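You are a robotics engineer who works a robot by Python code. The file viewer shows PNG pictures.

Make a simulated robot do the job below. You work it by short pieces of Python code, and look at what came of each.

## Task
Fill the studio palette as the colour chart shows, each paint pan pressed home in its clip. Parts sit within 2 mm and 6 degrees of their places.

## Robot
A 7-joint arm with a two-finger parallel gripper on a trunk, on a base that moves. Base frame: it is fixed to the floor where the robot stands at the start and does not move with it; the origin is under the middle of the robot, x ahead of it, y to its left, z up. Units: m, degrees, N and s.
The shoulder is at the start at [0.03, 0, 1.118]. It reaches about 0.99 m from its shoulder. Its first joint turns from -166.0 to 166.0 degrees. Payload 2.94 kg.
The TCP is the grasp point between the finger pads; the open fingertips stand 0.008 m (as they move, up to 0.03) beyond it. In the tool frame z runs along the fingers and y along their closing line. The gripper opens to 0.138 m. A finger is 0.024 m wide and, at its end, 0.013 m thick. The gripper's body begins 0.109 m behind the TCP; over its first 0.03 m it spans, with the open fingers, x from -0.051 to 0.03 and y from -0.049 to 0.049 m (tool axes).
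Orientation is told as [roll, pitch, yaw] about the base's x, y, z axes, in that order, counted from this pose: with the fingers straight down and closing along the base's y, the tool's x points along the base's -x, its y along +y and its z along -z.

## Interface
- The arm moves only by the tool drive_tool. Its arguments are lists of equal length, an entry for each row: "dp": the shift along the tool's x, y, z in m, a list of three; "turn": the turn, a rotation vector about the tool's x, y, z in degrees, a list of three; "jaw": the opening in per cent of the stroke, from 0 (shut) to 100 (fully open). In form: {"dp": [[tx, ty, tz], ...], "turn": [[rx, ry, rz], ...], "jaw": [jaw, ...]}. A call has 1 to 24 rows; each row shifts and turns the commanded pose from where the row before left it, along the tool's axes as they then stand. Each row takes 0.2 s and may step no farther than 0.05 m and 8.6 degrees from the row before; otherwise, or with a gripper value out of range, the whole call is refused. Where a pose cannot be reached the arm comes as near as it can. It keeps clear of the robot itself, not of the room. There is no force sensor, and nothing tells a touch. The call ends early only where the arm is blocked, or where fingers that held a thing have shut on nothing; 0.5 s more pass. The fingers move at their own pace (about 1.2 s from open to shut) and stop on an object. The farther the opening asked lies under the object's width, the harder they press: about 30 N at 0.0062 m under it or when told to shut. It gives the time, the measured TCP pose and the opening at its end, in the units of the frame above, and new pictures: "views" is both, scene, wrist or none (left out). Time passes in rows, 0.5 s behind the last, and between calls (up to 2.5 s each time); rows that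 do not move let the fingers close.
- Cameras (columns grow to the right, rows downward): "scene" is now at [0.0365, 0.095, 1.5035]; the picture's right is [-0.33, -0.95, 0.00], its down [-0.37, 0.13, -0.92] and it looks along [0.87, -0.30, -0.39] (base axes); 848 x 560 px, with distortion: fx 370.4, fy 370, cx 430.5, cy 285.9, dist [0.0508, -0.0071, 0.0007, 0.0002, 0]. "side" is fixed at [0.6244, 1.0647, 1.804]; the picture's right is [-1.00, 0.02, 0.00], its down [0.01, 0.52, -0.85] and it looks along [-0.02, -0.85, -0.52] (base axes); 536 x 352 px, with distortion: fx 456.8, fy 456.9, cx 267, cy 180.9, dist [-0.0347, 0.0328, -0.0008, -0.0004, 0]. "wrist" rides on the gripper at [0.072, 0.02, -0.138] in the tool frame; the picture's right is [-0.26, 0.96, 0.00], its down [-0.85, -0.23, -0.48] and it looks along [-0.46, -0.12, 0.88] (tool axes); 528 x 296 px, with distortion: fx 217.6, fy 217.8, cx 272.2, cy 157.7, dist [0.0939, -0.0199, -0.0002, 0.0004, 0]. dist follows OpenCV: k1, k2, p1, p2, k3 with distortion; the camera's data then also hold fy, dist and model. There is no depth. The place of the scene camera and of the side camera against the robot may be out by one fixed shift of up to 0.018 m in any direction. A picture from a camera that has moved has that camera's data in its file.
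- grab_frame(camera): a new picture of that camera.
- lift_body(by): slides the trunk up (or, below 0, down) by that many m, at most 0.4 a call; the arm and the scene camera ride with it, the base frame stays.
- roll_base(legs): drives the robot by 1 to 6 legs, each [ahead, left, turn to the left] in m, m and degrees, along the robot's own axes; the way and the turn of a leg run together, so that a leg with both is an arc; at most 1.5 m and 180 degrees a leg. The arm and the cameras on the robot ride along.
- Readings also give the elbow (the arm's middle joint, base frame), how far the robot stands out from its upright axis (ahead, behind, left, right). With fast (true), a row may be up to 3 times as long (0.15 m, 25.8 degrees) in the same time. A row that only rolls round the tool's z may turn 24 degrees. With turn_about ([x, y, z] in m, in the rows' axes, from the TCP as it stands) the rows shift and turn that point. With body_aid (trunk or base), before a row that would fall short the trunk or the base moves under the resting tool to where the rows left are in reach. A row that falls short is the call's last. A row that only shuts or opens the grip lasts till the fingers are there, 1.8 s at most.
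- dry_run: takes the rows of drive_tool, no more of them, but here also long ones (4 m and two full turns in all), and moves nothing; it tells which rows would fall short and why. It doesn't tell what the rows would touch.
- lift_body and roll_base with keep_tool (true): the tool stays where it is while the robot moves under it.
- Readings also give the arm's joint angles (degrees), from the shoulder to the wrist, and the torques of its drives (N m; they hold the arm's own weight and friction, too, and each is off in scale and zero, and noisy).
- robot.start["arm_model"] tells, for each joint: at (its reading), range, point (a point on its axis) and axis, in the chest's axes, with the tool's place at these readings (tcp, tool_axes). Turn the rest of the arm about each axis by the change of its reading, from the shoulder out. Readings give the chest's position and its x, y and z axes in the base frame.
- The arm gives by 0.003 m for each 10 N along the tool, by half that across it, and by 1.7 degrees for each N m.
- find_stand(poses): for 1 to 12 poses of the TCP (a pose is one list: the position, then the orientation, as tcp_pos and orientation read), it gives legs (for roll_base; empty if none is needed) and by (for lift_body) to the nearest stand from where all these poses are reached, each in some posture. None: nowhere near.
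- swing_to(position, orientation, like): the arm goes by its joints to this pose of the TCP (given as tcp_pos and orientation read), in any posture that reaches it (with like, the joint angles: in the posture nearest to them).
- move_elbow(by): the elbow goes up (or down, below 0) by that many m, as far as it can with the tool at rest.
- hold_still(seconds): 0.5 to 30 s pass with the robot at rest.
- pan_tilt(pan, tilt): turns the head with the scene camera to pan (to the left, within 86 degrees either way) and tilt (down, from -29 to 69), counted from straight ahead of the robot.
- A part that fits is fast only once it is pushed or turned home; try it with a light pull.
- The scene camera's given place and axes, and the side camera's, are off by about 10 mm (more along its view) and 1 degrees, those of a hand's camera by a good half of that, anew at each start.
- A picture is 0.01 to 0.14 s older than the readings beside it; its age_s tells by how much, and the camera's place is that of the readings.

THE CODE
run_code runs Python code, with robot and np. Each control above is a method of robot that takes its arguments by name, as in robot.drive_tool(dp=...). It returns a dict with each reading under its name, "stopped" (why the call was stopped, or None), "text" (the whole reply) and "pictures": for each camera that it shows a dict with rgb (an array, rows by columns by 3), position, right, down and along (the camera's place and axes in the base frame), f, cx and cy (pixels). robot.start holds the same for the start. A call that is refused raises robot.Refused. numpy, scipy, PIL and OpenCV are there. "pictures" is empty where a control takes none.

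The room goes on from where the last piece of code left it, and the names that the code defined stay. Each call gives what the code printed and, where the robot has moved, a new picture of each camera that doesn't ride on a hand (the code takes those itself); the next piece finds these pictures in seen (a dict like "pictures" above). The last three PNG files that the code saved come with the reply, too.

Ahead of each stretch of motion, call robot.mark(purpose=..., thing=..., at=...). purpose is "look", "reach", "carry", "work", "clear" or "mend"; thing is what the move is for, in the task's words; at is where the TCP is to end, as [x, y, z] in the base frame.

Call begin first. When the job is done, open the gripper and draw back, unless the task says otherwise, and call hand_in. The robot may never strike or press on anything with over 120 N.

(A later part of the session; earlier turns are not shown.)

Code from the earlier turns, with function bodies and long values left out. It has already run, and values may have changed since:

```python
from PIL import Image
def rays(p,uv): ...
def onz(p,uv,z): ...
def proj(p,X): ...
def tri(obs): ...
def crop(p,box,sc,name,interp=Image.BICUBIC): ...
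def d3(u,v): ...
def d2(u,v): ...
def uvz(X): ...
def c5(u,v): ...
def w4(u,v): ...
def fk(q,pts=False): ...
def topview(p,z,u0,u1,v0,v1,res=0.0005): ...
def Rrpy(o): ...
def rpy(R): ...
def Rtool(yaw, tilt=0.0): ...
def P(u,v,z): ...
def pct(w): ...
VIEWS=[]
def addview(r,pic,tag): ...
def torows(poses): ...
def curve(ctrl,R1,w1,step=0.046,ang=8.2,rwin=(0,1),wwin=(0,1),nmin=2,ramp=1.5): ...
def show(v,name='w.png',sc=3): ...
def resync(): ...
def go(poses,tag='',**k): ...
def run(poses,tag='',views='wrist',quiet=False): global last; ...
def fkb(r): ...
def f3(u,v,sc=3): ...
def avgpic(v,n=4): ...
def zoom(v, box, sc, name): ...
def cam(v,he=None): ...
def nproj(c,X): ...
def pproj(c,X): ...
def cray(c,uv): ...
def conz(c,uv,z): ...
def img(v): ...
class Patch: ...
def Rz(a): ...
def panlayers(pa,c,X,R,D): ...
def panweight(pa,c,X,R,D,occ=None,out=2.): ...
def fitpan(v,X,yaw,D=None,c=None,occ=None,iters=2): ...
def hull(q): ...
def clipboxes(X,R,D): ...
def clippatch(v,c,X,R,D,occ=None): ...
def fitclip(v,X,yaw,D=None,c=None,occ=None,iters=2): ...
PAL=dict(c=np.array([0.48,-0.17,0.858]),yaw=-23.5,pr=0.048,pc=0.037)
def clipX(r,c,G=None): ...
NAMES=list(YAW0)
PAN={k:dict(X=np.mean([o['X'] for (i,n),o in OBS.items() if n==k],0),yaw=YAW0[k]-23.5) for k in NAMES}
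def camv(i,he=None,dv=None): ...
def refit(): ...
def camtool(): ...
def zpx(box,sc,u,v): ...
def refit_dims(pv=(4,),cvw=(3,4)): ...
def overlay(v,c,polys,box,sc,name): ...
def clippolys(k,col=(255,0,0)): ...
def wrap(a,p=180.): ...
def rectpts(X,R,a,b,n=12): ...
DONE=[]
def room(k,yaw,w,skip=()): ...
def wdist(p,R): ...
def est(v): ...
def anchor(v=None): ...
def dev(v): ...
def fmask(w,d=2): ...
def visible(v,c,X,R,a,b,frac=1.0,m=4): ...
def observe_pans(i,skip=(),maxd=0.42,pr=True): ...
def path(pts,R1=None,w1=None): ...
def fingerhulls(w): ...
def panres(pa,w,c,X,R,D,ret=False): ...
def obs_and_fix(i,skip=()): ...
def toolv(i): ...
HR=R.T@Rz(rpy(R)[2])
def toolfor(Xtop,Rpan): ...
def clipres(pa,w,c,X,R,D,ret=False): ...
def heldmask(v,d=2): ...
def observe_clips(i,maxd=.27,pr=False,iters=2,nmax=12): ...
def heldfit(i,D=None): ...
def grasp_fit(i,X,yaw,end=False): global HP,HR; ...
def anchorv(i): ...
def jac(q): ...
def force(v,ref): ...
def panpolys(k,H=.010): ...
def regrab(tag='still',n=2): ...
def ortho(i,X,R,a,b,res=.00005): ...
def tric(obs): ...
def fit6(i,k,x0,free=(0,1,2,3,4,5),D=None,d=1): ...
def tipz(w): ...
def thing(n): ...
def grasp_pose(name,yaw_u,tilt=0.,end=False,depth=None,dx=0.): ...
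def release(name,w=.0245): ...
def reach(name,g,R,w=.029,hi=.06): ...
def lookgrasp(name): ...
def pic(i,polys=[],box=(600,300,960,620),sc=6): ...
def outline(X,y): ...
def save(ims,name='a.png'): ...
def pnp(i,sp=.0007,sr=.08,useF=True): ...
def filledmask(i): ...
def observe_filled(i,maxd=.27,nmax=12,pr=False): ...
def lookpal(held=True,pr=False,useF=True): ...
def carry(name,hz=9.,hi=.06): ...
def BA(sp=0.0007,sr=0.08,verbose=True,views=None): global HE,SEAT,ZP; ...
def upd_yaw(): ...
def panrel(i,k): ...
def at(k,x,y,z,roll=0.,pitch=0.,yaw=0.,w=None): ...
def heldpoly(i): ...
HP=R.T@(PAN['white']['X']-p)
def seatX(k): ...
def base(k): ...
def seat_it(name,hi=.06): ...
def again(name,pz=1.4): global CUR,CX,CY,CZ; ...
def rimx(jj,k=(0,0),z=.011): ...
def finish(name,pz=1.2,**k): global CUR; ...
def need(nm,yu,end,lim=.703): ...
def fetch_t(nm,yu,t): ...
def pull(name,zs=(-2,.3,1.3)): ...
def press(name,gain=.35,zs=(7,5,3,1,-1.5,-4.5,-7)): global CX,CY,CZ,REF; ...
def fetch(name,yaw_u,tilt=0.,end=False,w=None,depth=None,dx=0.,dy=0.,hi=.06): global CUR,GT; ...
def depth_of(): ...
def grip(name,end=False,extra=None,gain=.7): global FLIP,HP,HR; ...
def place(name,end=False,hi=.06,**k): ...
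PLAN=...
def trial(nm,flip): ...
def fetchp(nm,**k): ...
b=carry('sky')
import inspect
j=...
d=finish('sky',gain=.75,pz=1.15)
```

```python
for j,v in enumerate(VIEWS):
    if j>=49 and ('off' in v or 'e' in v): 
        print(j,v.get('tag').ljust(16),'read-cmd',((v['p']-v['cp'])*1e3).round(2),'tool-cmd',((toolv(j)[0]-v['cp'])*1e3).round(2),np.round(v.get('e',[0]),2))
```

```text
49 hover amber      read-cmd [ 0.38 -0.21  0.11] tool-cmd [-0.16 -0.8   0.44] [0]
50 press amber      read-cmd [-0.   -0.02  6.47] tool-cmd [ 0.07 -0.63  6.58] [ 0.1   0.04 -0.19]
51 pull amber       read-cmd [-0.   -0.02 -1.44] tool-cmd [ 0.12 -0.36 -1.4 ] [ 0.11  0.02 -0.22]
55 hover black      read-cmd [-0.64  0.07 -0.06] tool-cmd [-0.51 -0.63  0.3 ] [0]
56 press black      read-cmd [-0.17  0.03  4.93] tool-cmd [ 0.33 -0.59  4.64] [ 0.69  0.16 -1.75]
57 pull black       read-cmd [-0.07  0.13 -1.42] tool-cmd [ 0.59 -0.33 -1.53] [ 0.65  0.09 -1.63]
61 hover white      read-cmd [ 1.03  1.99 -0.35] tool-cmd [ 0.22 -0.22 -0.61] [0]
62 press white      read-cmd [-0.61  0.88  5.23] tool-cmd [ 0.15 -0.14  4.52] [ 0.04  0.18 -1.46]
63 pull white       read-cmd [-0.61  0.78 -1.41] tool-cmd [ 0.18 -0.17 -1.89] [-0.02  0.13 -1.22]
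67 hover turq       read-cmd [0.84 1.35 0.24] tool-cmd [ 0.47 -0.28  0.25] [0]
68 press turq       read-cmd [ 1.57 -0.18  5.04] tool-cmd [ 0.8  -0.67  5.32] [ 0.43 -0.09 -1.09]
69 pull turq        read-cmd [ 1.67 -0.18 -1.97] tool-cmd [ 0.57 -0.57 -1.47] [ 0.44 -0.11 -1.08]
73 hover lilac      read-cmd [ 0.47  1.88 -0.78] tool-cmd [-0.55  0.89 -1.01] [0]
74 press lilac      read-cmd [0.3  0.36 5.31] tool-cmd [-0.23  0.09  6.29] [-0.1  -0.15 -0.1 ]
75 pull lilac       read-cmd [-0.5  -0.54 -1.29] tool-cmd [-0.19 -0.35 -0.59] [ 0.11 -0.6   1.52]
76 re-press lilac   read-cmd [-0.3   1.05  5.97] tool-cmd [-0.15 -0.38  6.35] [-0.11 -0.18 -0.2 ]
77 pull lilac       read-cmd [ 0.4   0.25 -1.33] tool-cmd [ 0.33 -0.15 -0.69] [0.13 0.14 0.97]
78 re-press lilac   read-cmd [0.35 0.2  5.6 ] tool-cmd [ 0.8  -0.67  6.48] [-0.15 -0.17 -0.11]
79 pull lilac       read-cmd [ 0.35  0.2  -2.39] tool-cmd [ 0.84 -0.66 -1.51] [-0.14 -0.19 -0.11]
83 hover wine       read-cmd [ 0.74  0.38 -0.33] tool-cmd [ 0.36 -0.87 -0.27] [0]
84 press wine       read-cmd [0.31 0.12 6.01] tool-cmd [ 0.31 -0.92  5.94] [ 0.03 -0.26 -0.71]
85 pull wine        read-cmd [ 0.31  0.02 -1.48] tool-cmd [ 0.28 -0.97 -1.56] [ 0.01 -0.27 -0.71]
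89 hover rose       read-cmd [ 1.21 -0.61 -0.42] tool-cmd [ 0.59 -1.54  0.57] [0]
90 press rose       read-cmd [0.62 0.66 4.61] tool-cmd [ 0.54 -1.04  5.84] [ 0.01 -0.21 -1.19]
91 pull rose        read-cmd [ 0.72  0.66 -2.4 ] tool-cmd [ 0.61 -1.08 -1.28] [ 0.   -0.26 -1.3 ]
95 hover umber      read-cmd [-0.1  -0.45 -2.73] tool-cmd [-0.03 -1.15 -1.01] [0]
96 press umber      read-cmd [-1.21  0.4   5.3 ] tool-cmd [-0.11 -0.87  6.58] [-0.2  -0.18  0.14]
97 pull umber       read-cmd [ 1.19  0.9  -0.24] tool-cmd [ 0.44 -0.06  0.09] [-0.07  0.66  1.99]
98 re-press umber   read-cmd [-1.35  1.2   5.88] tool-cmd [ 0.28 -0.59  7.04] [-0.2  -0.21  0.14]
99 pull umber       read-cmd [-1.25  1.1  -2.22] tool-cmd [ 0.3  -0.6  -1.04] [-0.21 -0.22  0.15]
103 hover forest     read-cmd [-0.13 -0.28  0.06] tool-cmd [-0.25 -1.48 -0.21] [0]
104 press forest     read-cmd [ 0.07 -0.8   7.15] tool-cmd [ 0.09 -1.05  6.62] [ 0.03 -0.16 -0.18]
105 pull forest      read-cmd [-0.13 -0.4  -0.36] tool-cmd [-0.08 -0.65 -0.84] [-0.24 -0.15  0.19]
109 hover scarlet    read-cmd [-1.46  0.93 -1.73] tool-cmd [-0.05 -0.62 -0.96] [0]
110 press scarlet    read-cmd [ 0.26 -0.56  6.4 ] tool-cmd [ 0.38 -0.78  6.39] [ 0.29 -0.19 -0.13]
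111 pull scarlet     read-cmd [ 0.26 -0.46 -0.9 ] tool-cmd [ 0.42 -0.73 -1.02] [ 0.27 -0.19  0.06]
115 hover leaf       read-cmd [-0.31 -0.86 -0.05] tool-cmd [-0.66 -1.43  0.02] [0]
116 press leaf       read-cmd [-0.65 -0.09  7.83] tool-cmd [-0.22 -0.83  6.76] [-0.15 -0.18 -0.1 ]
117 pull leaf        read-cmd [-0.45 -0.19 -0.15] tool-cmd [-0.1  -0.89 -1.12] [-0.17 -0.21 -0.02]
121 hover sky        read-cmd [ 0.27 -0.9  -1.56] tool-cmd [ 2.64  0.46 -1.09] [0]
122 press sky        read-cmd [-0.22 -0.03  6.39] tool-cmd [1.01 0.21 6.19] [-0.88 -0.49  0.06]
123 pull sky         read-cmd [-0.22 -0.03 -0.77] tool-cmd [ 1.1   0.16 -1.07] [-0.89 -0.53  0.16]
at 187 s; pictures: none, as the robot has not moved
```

```python
print({n:(np.round(uvz(PAN[n]['X']),4).tolist(),round(PAN[n]['yaw']+23.5,1)) for n in PLAN if n not in DONE})
i,b=fetchp('cobalt');print(b)
show(VIEWS[i],sc=2);save([pic(i,sc=5)])
```

```text
{'cobalt': ([[0.8947, -0.0161, 0.8666]], np.float64(16.2)), 'orange': ([[0.9425, -0.0241, 0.8666]], np.float64(-44.6)), 'sienna': ([[0.9232, 0.0462, 0.8666]], np.float64(63.6)), 'violet': ([[0.9215, 0.1344, 0.8666]], np.float64(-57.3)), 'peach': ([[0.88, 0.2283, 0.8666]], np.float64(-81.1)), 'grey': ([[0.8622, 0.2808, 0.8666]], np.float64(86.0)), 'sand': ([[0.9455, 0.1971, 0.8666]], np.float64(90.9)), 'olive': ([[0.9371, 0.2683, 0.8666]], np.float64(99.2))}
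[at cobalt] t=191.8 n=18 tcp=[0.8106, -0.3699, 0.8924] err_mm=[ 0.1 -0.1  0.4] err_deg=[-0.1 -0.1 -0.1] w=0.0291 tq=[-0.01, -24.53, 0.27, -7.61, 0.19, -0.69, 0.01]  
  pnp (2, 0.2) tool-cmd [-1.9 -2.8  1.2] [-0.15 -0.01  0.05] pan-map [ 0.4 -0.5  0. ] 0.3 e 5.2 in tool [ 2.3  1.5 27.1]
(array([ 0.8145, -0.372 ,  0.8666]), np.float64(-6.952650432503177), 5.231801535923576)
at 192 s; pictures: scene, side, w.png, a.png
```

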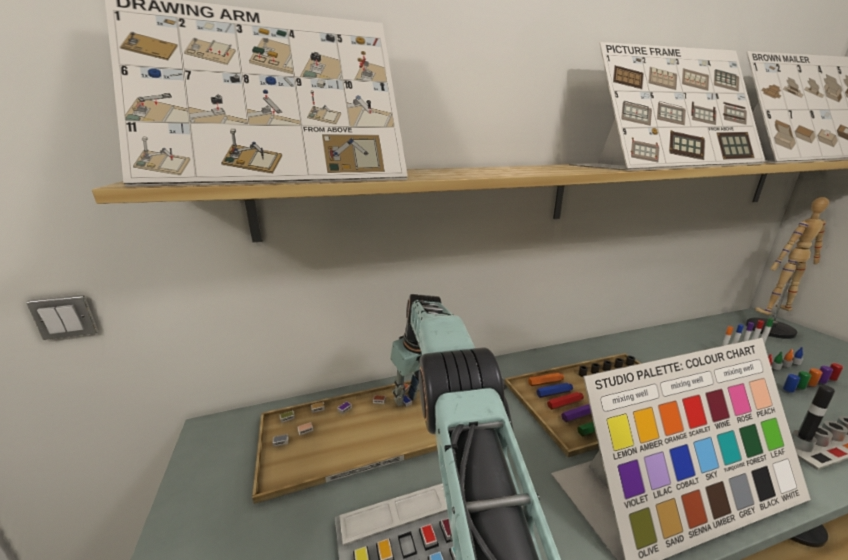

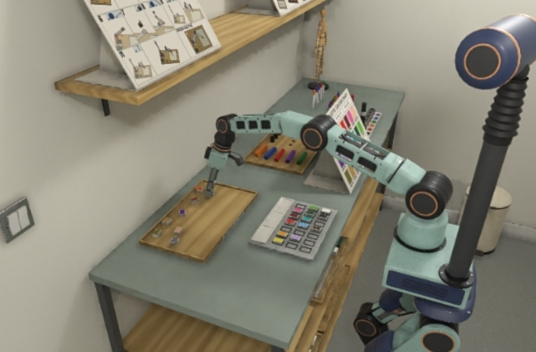

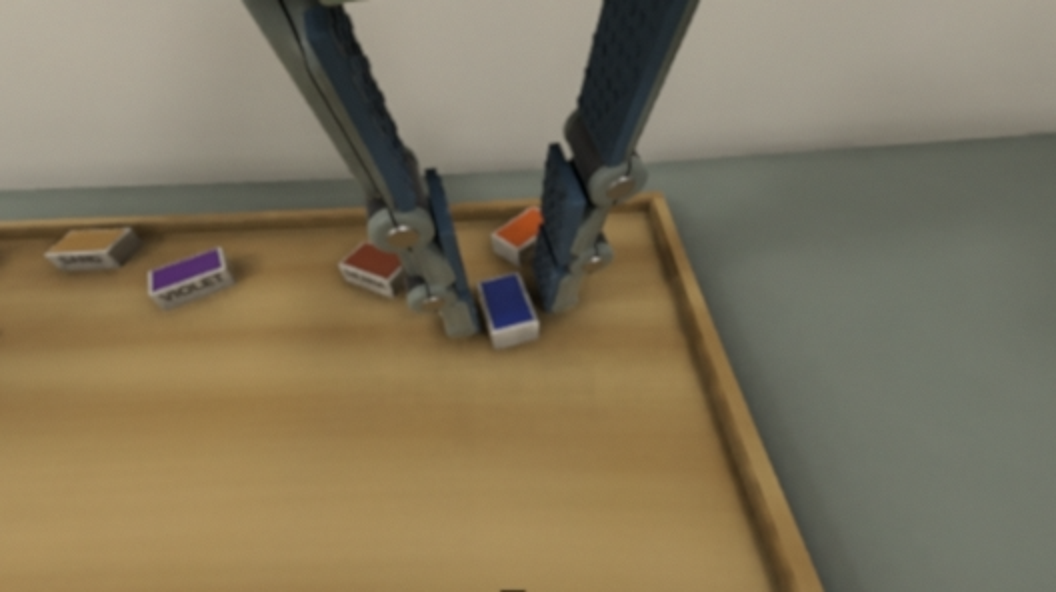

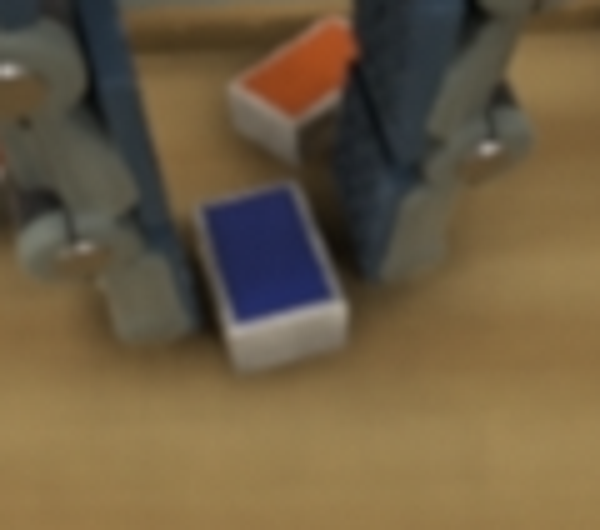

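```python
j=grip('cobalt');FLIP=0.
d=place('cobalt',pz=1.15)
```

```text
grip w 0.0191 0 corr [ 0.7 -0.1 -1. ] 2 [  0.51 -23.18   0.45  -6.94   0.09  -0.62  -0.02] tool-cmd [-0.3 -0.8  2.2] tool-read [-0.3 -0.2  1. ]
  in hand [ 2.29  0.06 27.08] yaw off 0.0 e 3.4 moved 2.16
  tip corners in pan frame [[-8.4, -0.0, -5.7], [14.5, 0.0, 1.4]]
  hover w 0.0191 (13, 0.15) [-0.04  0.48  8.6 ] [-0.1  -0.17 -0.05] off [ 0.56 -0.02 -0.6 ] held [-0.06  0.02  0.  ] 0.2 4.6
  press (13, 0.13) [ 1.08 -0.22 -1.1 ] [ 0.03 -0.47 -0.01] [-1.   2.8 18.6] 5.89 cmd [-0.59  0.18  0.34]
  pull (13, 0.15) [ 0.92 -0.4  -0.91] [ 0.06 -0.26 -0.01] [ 3.8  1.5 -4.4] 5.95
cobalt holds; t 198.2
at 198 s; pictures: scene, side, a.png
```

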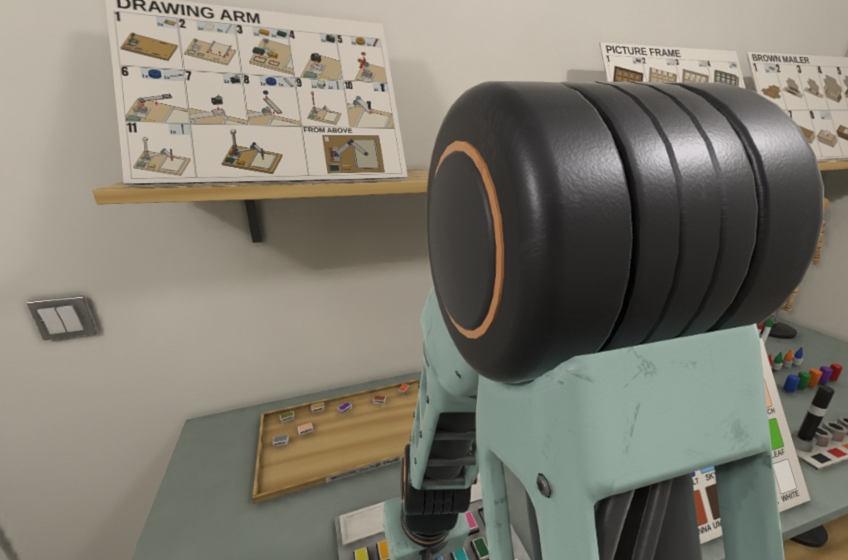

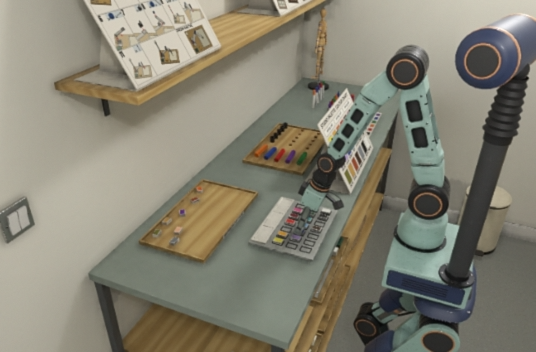

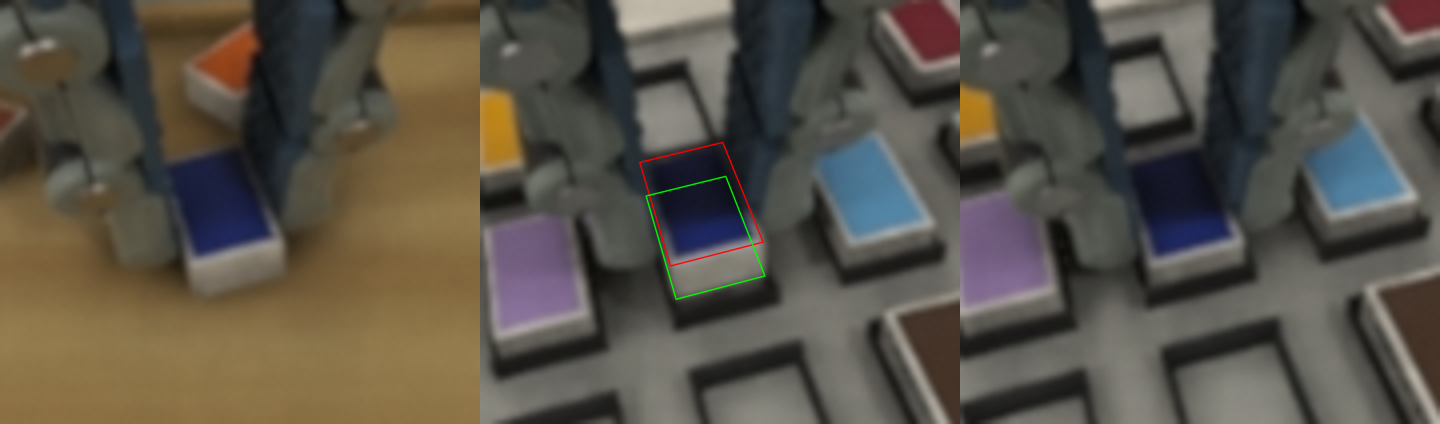

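```python
print([ (j,v['tag']) for j,v in enumerate(VIEWS)][:12])
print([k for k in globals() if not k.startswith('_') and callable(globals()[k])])
print(PAL)
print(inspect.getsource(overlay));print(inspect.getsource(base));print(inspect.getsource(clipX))
Rp=Rz(PAL['yaw'])
def fing(k,z,w=.0335):
    out=[]
    for s in(1,-1):
        out.append(np.array([base(k)+Rp@np.array([s*a,b,z]) for a,b in[(w/2,.012),(w/2+.013,.012),(w/2+.013,-.012),(w/2,-.012)]]))
    return out
print(heldpoly(121)[0])
show(VIEWS[121],sc=3)
```

```text
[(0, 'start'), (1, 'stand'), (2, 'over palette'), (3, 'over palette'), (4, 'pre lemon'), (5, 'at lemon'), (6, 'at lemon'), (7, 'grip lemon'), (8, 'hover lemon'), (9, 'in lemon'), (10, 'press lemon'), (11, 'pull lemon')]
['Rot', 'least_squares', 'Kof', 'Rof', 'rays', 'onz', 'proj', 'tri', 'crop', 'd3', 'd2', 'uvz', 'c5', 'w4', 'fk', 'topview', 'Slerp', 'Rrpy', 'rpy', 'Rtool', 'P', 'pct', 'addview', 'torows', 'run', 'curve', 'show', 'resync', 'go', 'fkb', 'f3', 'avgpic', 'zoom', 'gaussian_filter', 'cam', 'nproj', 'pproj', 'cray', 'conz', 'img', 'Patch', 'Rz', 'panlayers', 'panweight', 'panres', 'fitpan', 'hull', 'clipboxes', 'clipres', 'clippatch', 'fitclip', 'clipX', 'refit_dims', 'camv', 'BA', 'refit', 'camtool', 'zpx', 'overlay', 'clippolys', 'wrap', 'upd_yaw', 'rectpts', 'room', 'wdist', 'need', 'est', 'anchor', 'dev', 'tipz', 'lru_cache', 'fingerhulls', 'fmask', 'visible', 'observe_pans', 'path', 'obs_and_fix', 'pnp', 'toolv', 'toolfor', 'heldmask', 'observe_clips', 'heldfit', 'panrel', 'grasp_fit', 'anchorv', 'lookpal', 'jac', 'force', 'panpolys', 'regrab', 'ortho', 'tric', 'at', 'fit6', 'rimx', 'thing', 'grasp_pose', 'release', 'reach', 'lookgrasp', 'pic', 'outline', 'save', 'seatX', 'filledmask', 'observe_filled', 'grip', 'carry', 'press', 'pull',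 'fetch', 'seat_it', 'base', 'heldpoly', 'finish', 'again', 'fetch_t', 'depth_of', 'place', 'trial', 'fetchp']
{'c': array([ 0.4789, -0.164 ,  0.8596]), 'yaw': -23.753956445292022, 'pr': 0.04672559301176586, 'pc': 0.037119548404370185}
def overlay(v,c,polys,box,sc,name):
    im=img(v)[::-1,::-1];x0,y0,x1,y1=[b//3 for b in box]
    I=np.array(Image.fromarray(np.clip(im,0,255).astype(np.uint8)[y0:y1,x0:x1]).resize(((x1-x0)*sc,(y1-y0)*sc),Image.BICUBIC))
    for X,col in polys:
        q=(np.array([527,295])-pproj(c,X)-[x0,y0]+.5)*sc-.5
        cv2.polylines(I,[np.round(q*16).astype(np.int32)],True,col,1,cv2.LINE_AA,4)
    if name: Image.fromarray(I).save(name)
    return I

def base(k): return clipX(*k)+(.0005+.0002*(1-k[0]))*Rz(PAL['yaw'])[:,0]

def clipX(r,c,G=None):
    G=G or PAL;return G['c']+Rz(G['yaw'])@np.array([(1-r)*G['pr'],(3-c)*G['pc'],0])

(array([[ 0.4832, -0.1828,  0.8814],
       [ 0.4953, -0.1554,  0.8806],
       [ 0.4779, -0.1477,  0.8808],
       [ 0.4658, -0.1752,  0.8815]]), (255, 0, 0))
at 198 s; pictures: w.png
```

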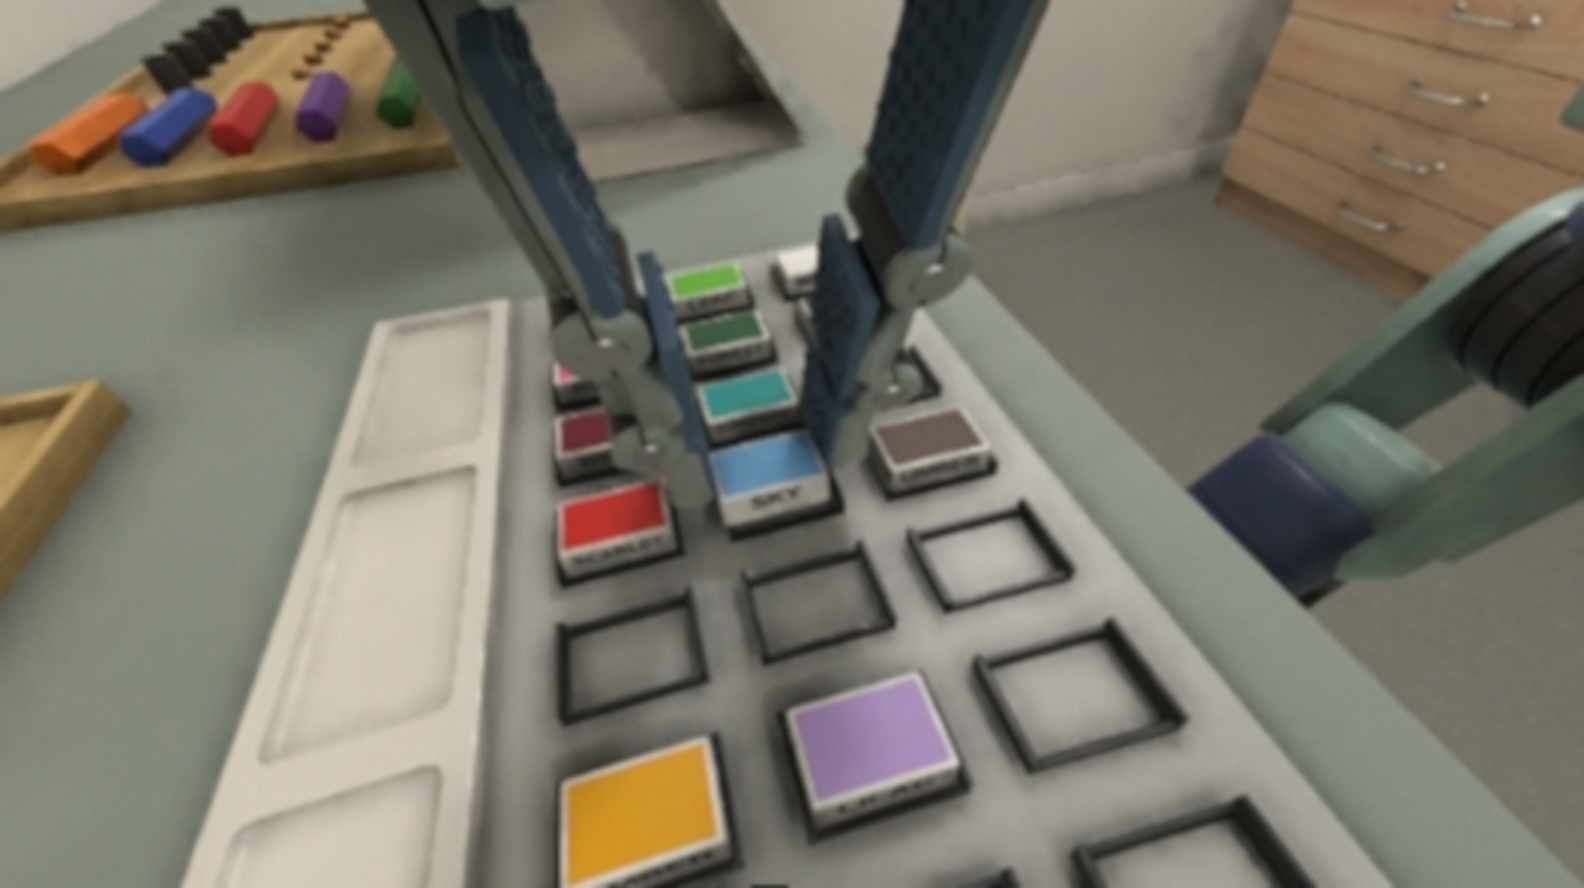

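```python
i,b=fetchp('sienna');print(b)
show(VIEWS[i],sc=2);save([pic(i,sc=5)])
```

```text
[at sienna] t=202.2 n=14 tcp=[0.8649, -0.3217, 0.8938] err_mm=[ 1.1  0.1 -1.3] err_deg=[-0.2 -0.1 -0.1] w=0.0388 tq=[-0.27, -24.67, -0.93, -7.11, -0.22, -0.87, 0.08]  
  pnp (1, 0.02) tool-cmd [-0.8 -1.1 -1.5] [-0.16  0.01 -0.07] pan-map [0.5 0.1 0. ] 0.2 e 6.5 in tool [ 6.3  0.2 26.6]
(array([ 0.8655, -0.3257,  0.8666]), np.float64(40.31916703467146), 6.513844481402991)
at 202 s; pictures: scene, side, w.png, a.png
```

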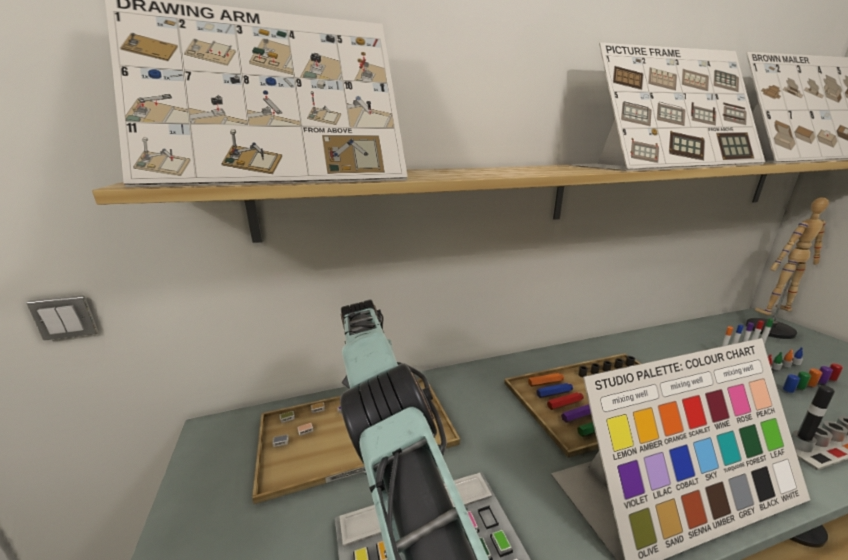

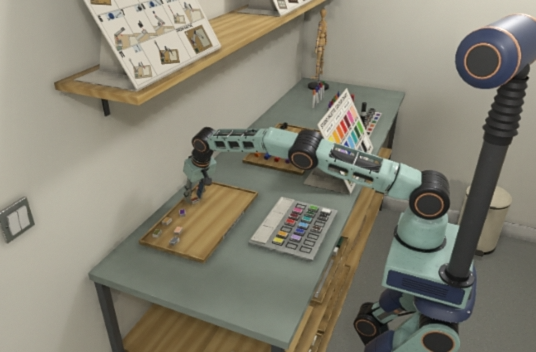

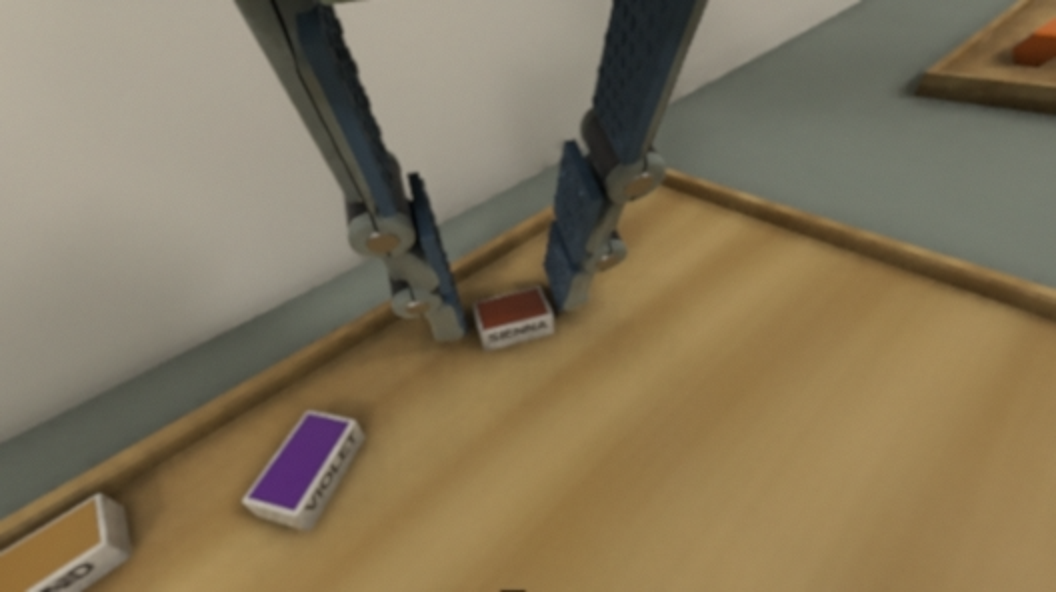

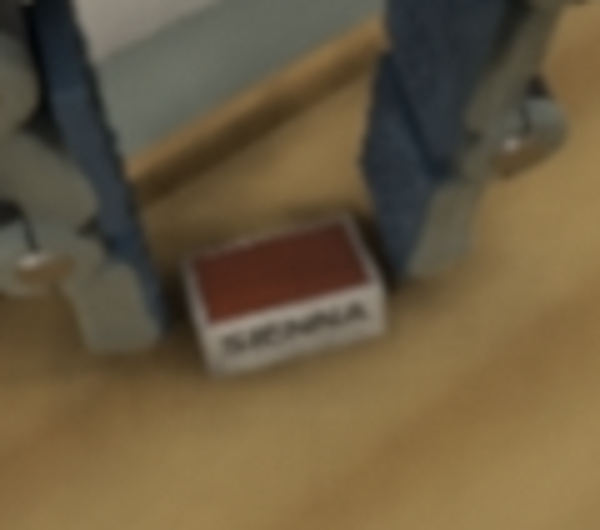

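```python
print(PLAN['sienna'],tipz(.03))
j=grip('sienna',end=True);FLIP=0.
save([pic(j,heldpoly(j),sc=5)])
```

```text
(-26, 21, True, 0.004, 0.007) 0.02998
  grip w 0.0298 (1, 0.01) corr [-0.   0.   0.9] 2 [ -0.11 -23.76  -0.99  -7.6   -0.28  -0.71   0.08] tool-cmd [-0.9 -0.9 -0.8] tool-read [ 0.   0.1 -0.5]
  in hand [ 6.03 -0.28 28.35] yaw off -3.2 e 5.5 moved 0.73
  tip corners in pan frame [[-0.0, 5.0, -3.7], [0.0, -17.4, 5.0]]
at 203 s; pictures: scene, side, a.png
```

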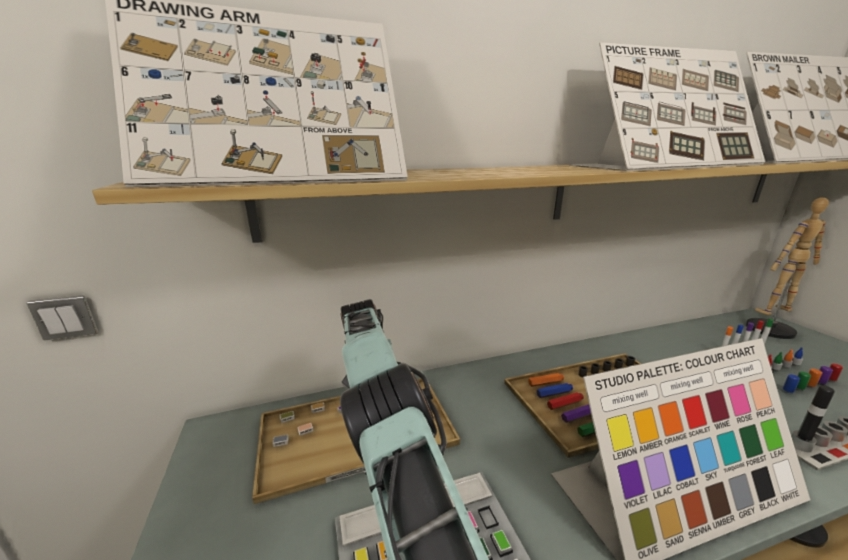

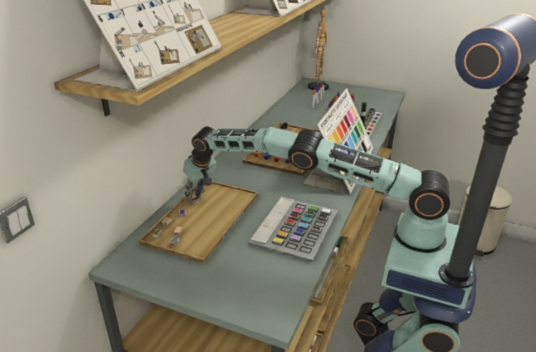

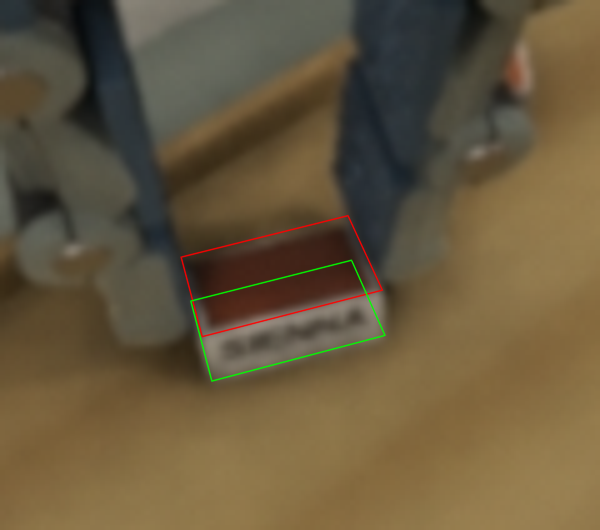

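```python
a=len(VIEWS)-1;b=carry('sienna');save([pic(a,heldpoly(a),sc=5),pic(b,heldpoly(b),sc=5)])
```

```text
hover w 0.0298 (6, 0.21) [1.27 1.74 9.55] [-0.04 -0.13  0.14] off [1.87 1.24 0.35] held [0.15 1.07 0.  ] -0.6 6.3
at 207 s; pictures: scene, side, a.png
```

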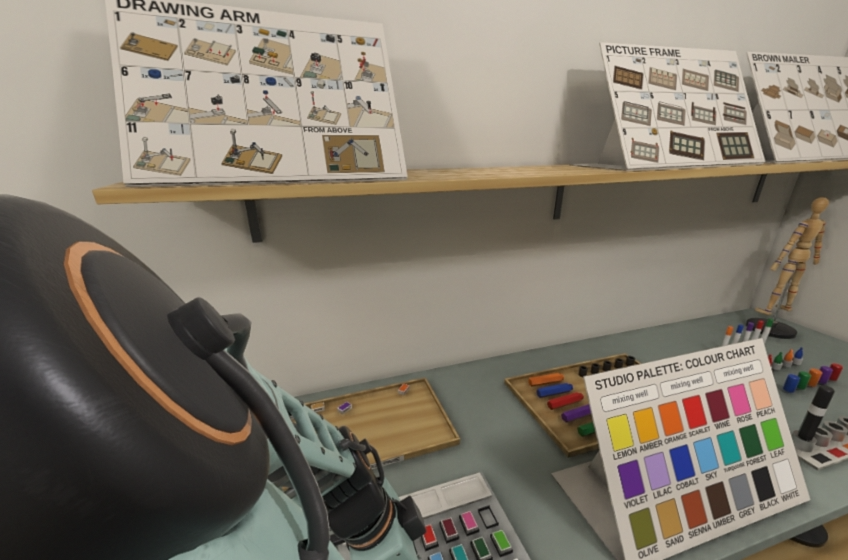

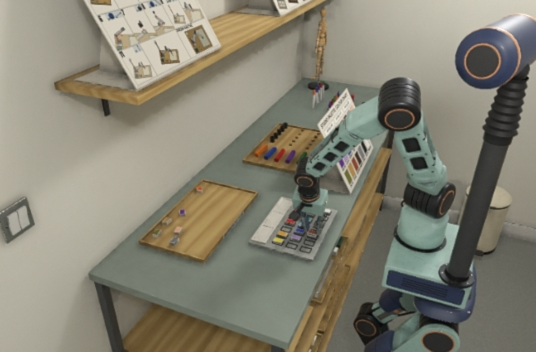

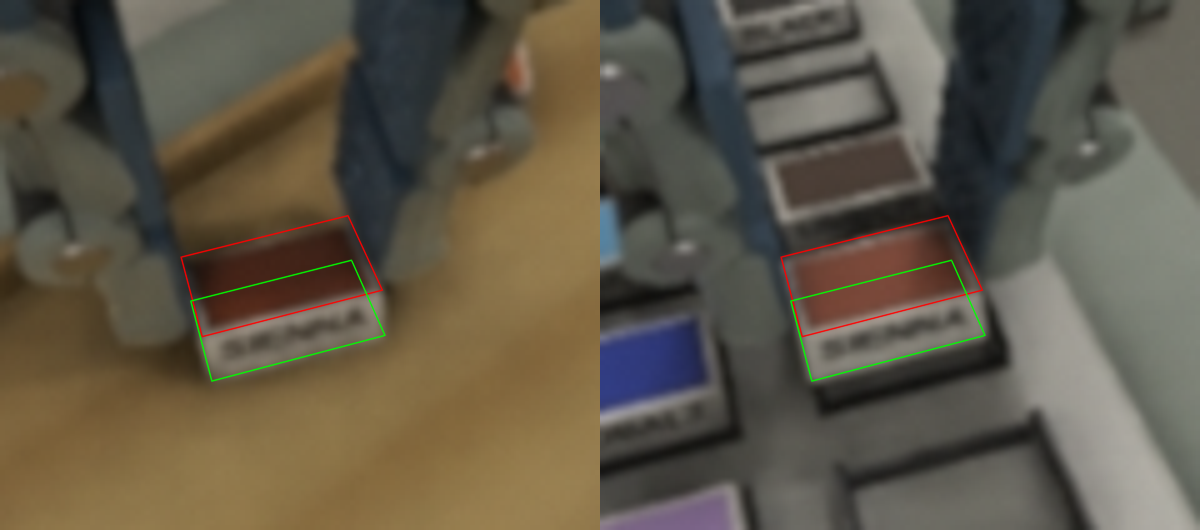

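```python
VIEWS[-1]['off']=VIEWS[-1]['off']+np.array([.3,.6,0])
d=finish('sienna',gain=.8,pz=1.15)
save([pic(d-1,heldpoly(d-1),sc=5),pic(d,heldpoly(d),sc=5)])
for j in (d-2,d-1,d):
    v=VIEWS[j];print(j,v.get('tag').ljust(16),'read-cmd',((v['p']-v['cp'])*1e3).round(2),'tool-cmd',((toolv(j)[0]-v['cp'])*1e3).round(2))
```

```text
press (6, 0.21) [-0.78 -0.46  0.73] [-0.07  0.07  0.08] [-5.   1.5 27.2] 5.84 cmd [-1.86 -1.52 -0.24]
  pull (6, 0.23) [-0.78 -0.46  0.9 ] [-0.02  0.09  0.11] [-2.5  0.5  3.6] 5.81
sienna holds; t 209.0
133 hover sienna     read-cmd [0.03 0.65 0.31] tool-cmd [2.13 0.45 0.35]
134 press sienna     read-cmd [-0.3  -0.11  7.95] tool-cmd [1.48 0.56 7.96]
135 pull sienna      read-cmd [-0.2  -0.21 -0.87] tool-cmd [ 1.47  0.52 -0.98]
at 209 s; pictures: scene, side, a.png
```

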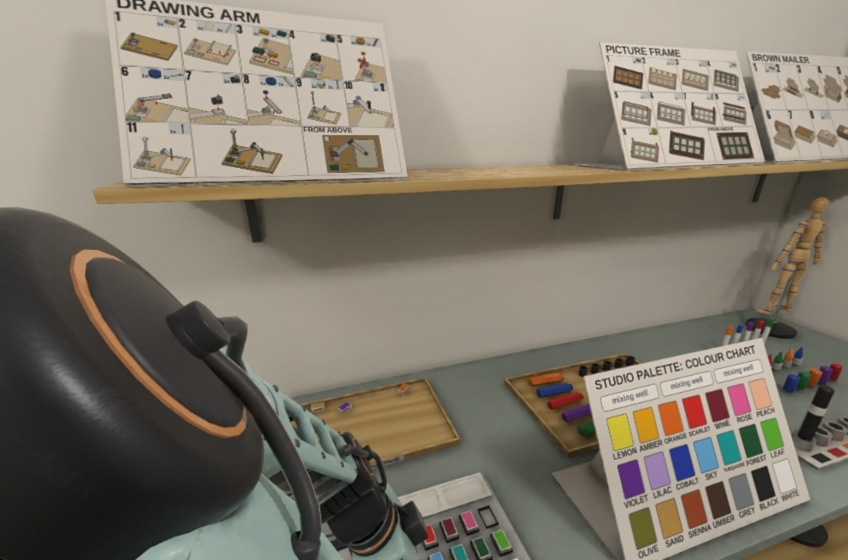

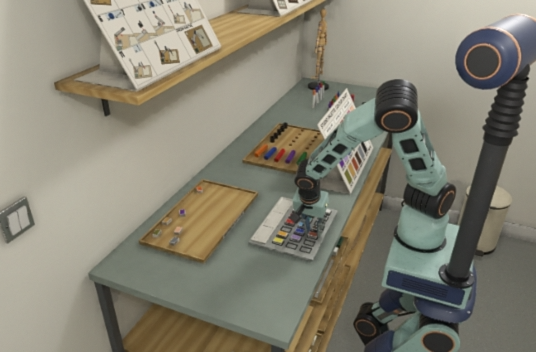

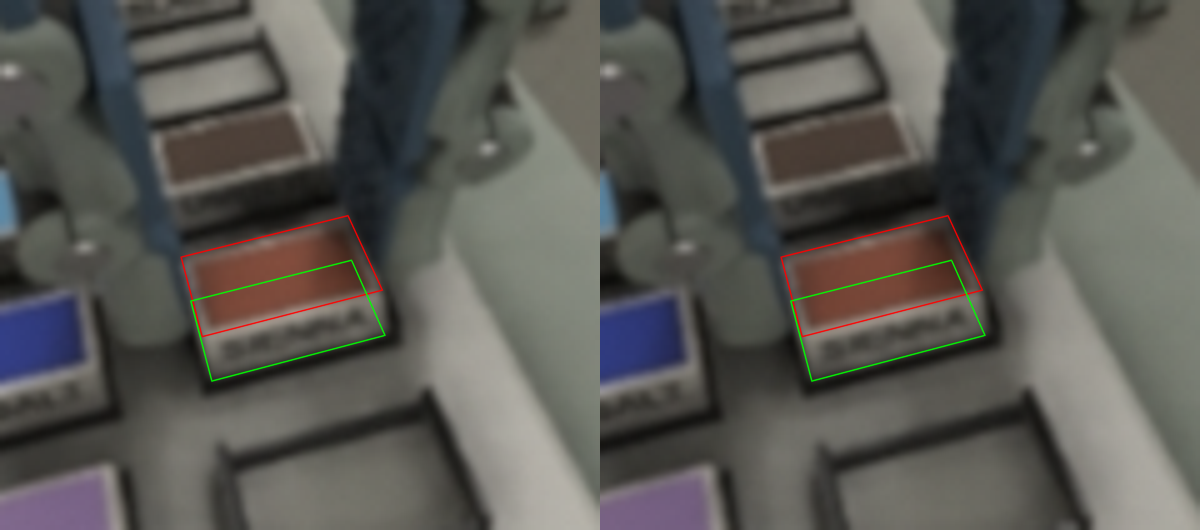

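```python
from scipy.ndimage import map_coordinates
def sideface(i,k,s=1,zr=(-.016,.003)):
    # rectify the held pan's long side that faces the camera, in the pan's own frame
    v=VIEWS[i];c=camv(i);hp,hr=v.get('HP',HP),v.get('HR',HR);p,R=toolv(i)
    xs=np.linspace(-.019,.019,380);zs=np.linspace(zr[1],zr[0],190)
    sg=np.sign(((c[0]-(p+R@hp))@(R@hr))[1])
    G=np.array([[x,sg*.0095,z] for z in zs for x in xs]);X=p+(hp+G@hr.T)@R.T;q=pproj(c,X);im=img(v)
    return np.stack([map_coordinates(im[...,ch],[q[:,1],q[:,0]],order=3) for ch in range(3)],-1).reshape(190,380,3),zs
for j in (121,122,123):
    VIEWS[j]['HP']=np.array([.0053,0,.0286]);VIEWS[j]['HR']=np.array([[-0.0019,0.9494,-0.3141],[1,0,-0.0061],[-0.0058,-0.3141,-0.9494]])
ims=[]
for j,k in((121,(1,3)),(123,(1,3)),(133,(2,2)),(135,(2,2))):
    I,zs=sideface(j,k);ims.append(np.clip(I*1.5,0,255).astype(np.uint8))
    pr=np.r_[I[:,55:70].mean((1,2))+I[:,310:325].mean((1,2))]/2
    print(j,np.round(pr[::10]).astype(int))
Image.fromarray(np.vstack([np.hstack(ims[:2]),np.hstack(ims[2:])])).resize((1520,760)).save('a.png')
```

```text
121 [108 113 125 137 141 137 134 134 135 135 136 136 134 125 104  75  50  37  30]
123 [106 111 123 132 130 119 110 106 102  96  92  87  78  62  42  27  28  44  64]
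133 [ 76  82 100 124 135 133 126 123 121 118 120 123 124 120 104  77  53  44  42]
135 [ 73  78  95 116 123 116 106 100  96  89  85  83  79  67  47  28  22  35  56]
at 209 s; pictures: a.png
```

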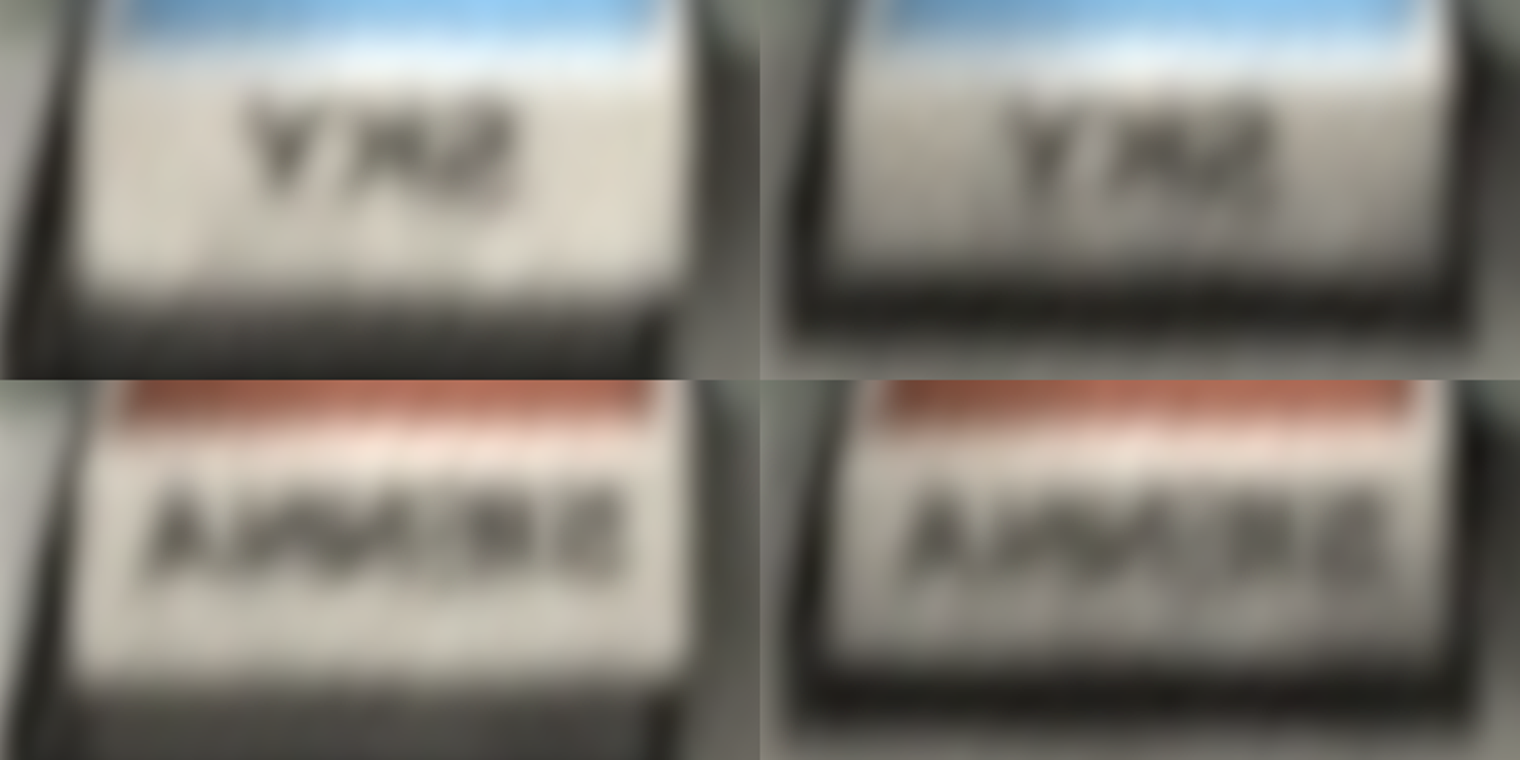

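```python
i,b=fetchp('peach',w=.038);print(b)
show(VIEWS[i],sc=2);save([pic(i,sc=5)])
```

```text
[at peach] t=213.5 n=18 tcp=[0.8967, -0.1398, 0.8919] err_mm=[ 0.1 -0.1 -2.8] err_deg=[-0.1 -0.2 -0.3] w=0.0382 tq=[-0.4, -23.81, -0.02, -7.64, -0.03, -0.56, 0.04]  
  pnp 0 tool-cmd [-0.1 -0.8 -1.1] [-0.17 -0.17 -0.21] pan-map [-1.9  0.4  0. ] -1.2 e 8.4 in tool [ 6.3 -0.6 26.3]
(array([ 0.8962, -0.1411,  0.8666]), np.float64(-105.7786819790728), 8.447357151532492)
at 214 s; pictures: scene, side, w.png, a.png
```

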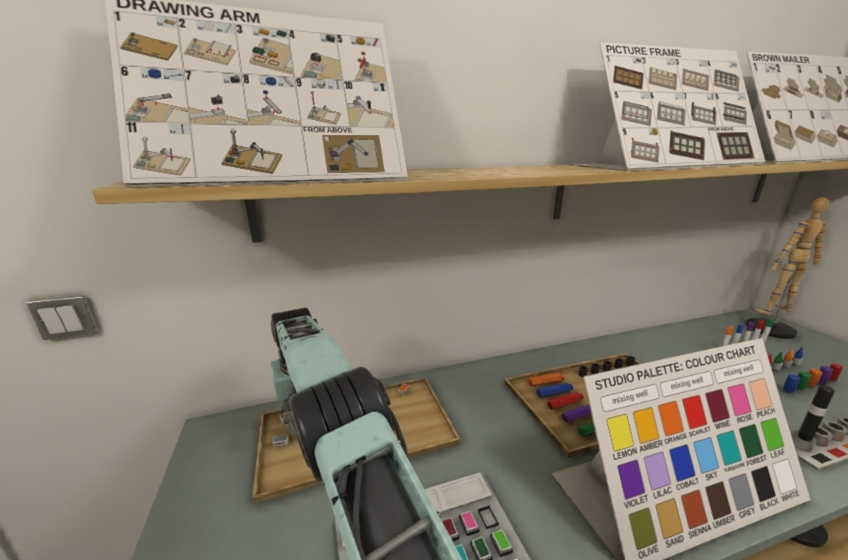

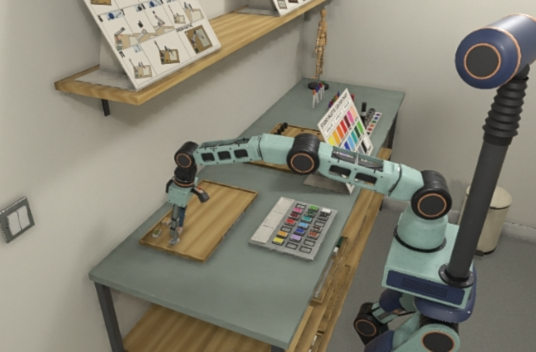

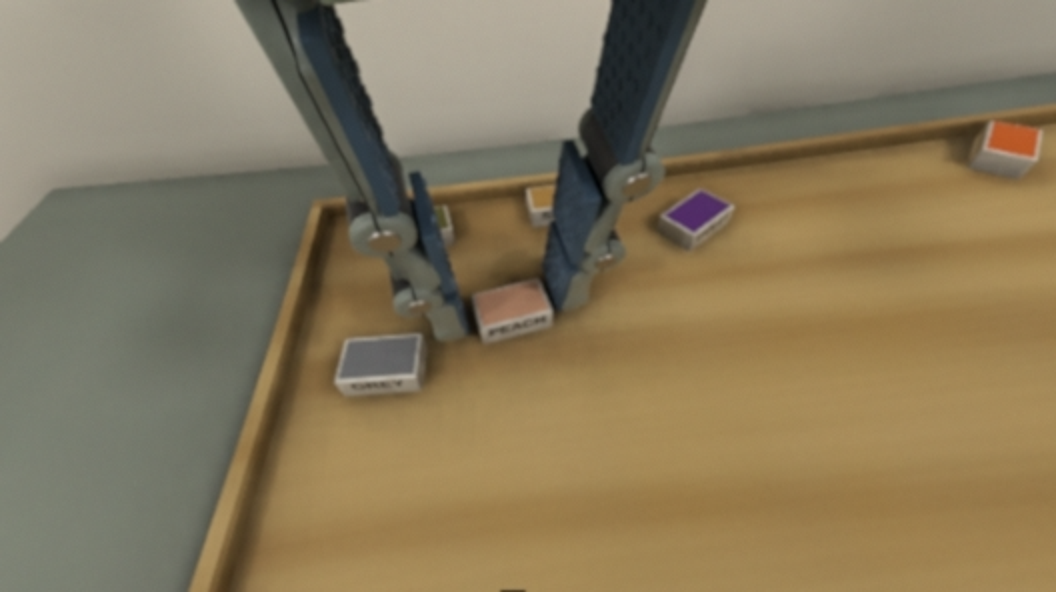

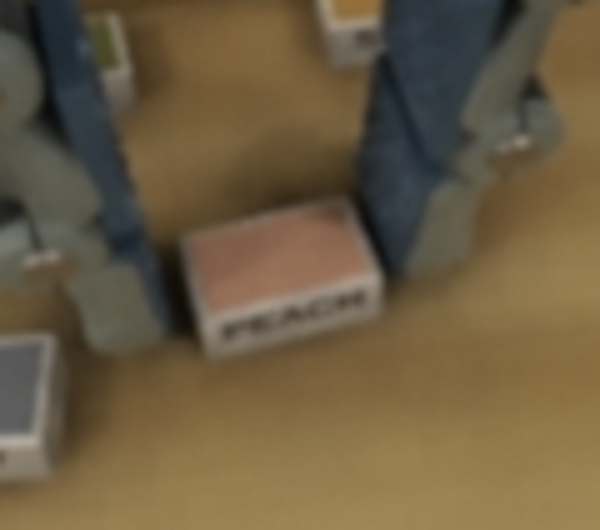

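```python
i=len(VIEWS)-1
print(observe_pans(i,skip=('peach',),pr=True))
```

```text
{}
at 214 s; pictures: none, as the robot has not moved
```

```python
print(NAMES,DONE);v=VIEWS[i];c=camv(i)
print(v['occ'].mean())
for n in ('grey','violet','orange'):
    print(n,np.linalg.norm(PAN[n]['X']-c[0]),visible(v,c,PAN[n]['X'],Rz(PAN[n]['yaw']),.016,.0105),pproj(c,PAN[n]['X']))
im=v['pic']['rgb'].copy();im[v['occ']]=(im[v['occ']]*.5+[100,0,0]).astype(np.uint8);Image.fromarray(im[::-1,::-1]).resize((1056,592)).save('a.png')
```

```text
['olive', 'sand', 'violet', 'sienna', 'orange', 'cobalt', 'sky', 'grey', 'peach', 'forest', 'scarlet', 'umber', 'leaf', 'wine', 'lilac', 'rose', 'turq', 'white', 'lemon', 'amber', 'black'] ['lemon', 'amber', 'black', 'white', 'turq', 'lilac', 'wine', 'rose', 'umber', 'forest', 'scarlet', 'leaf', 'sky', 'cobalt', 'sienna']
0.1156134828009828
grey 0.17836507386423023 False [[337.1919 116.518 ]]
violet 0.23095921064050123 False [[178.5057 189.7066]]
orange 0.3405618438865735 False [[ 19.7099 225.3672]]
at 214 s; pictures: a.png
```

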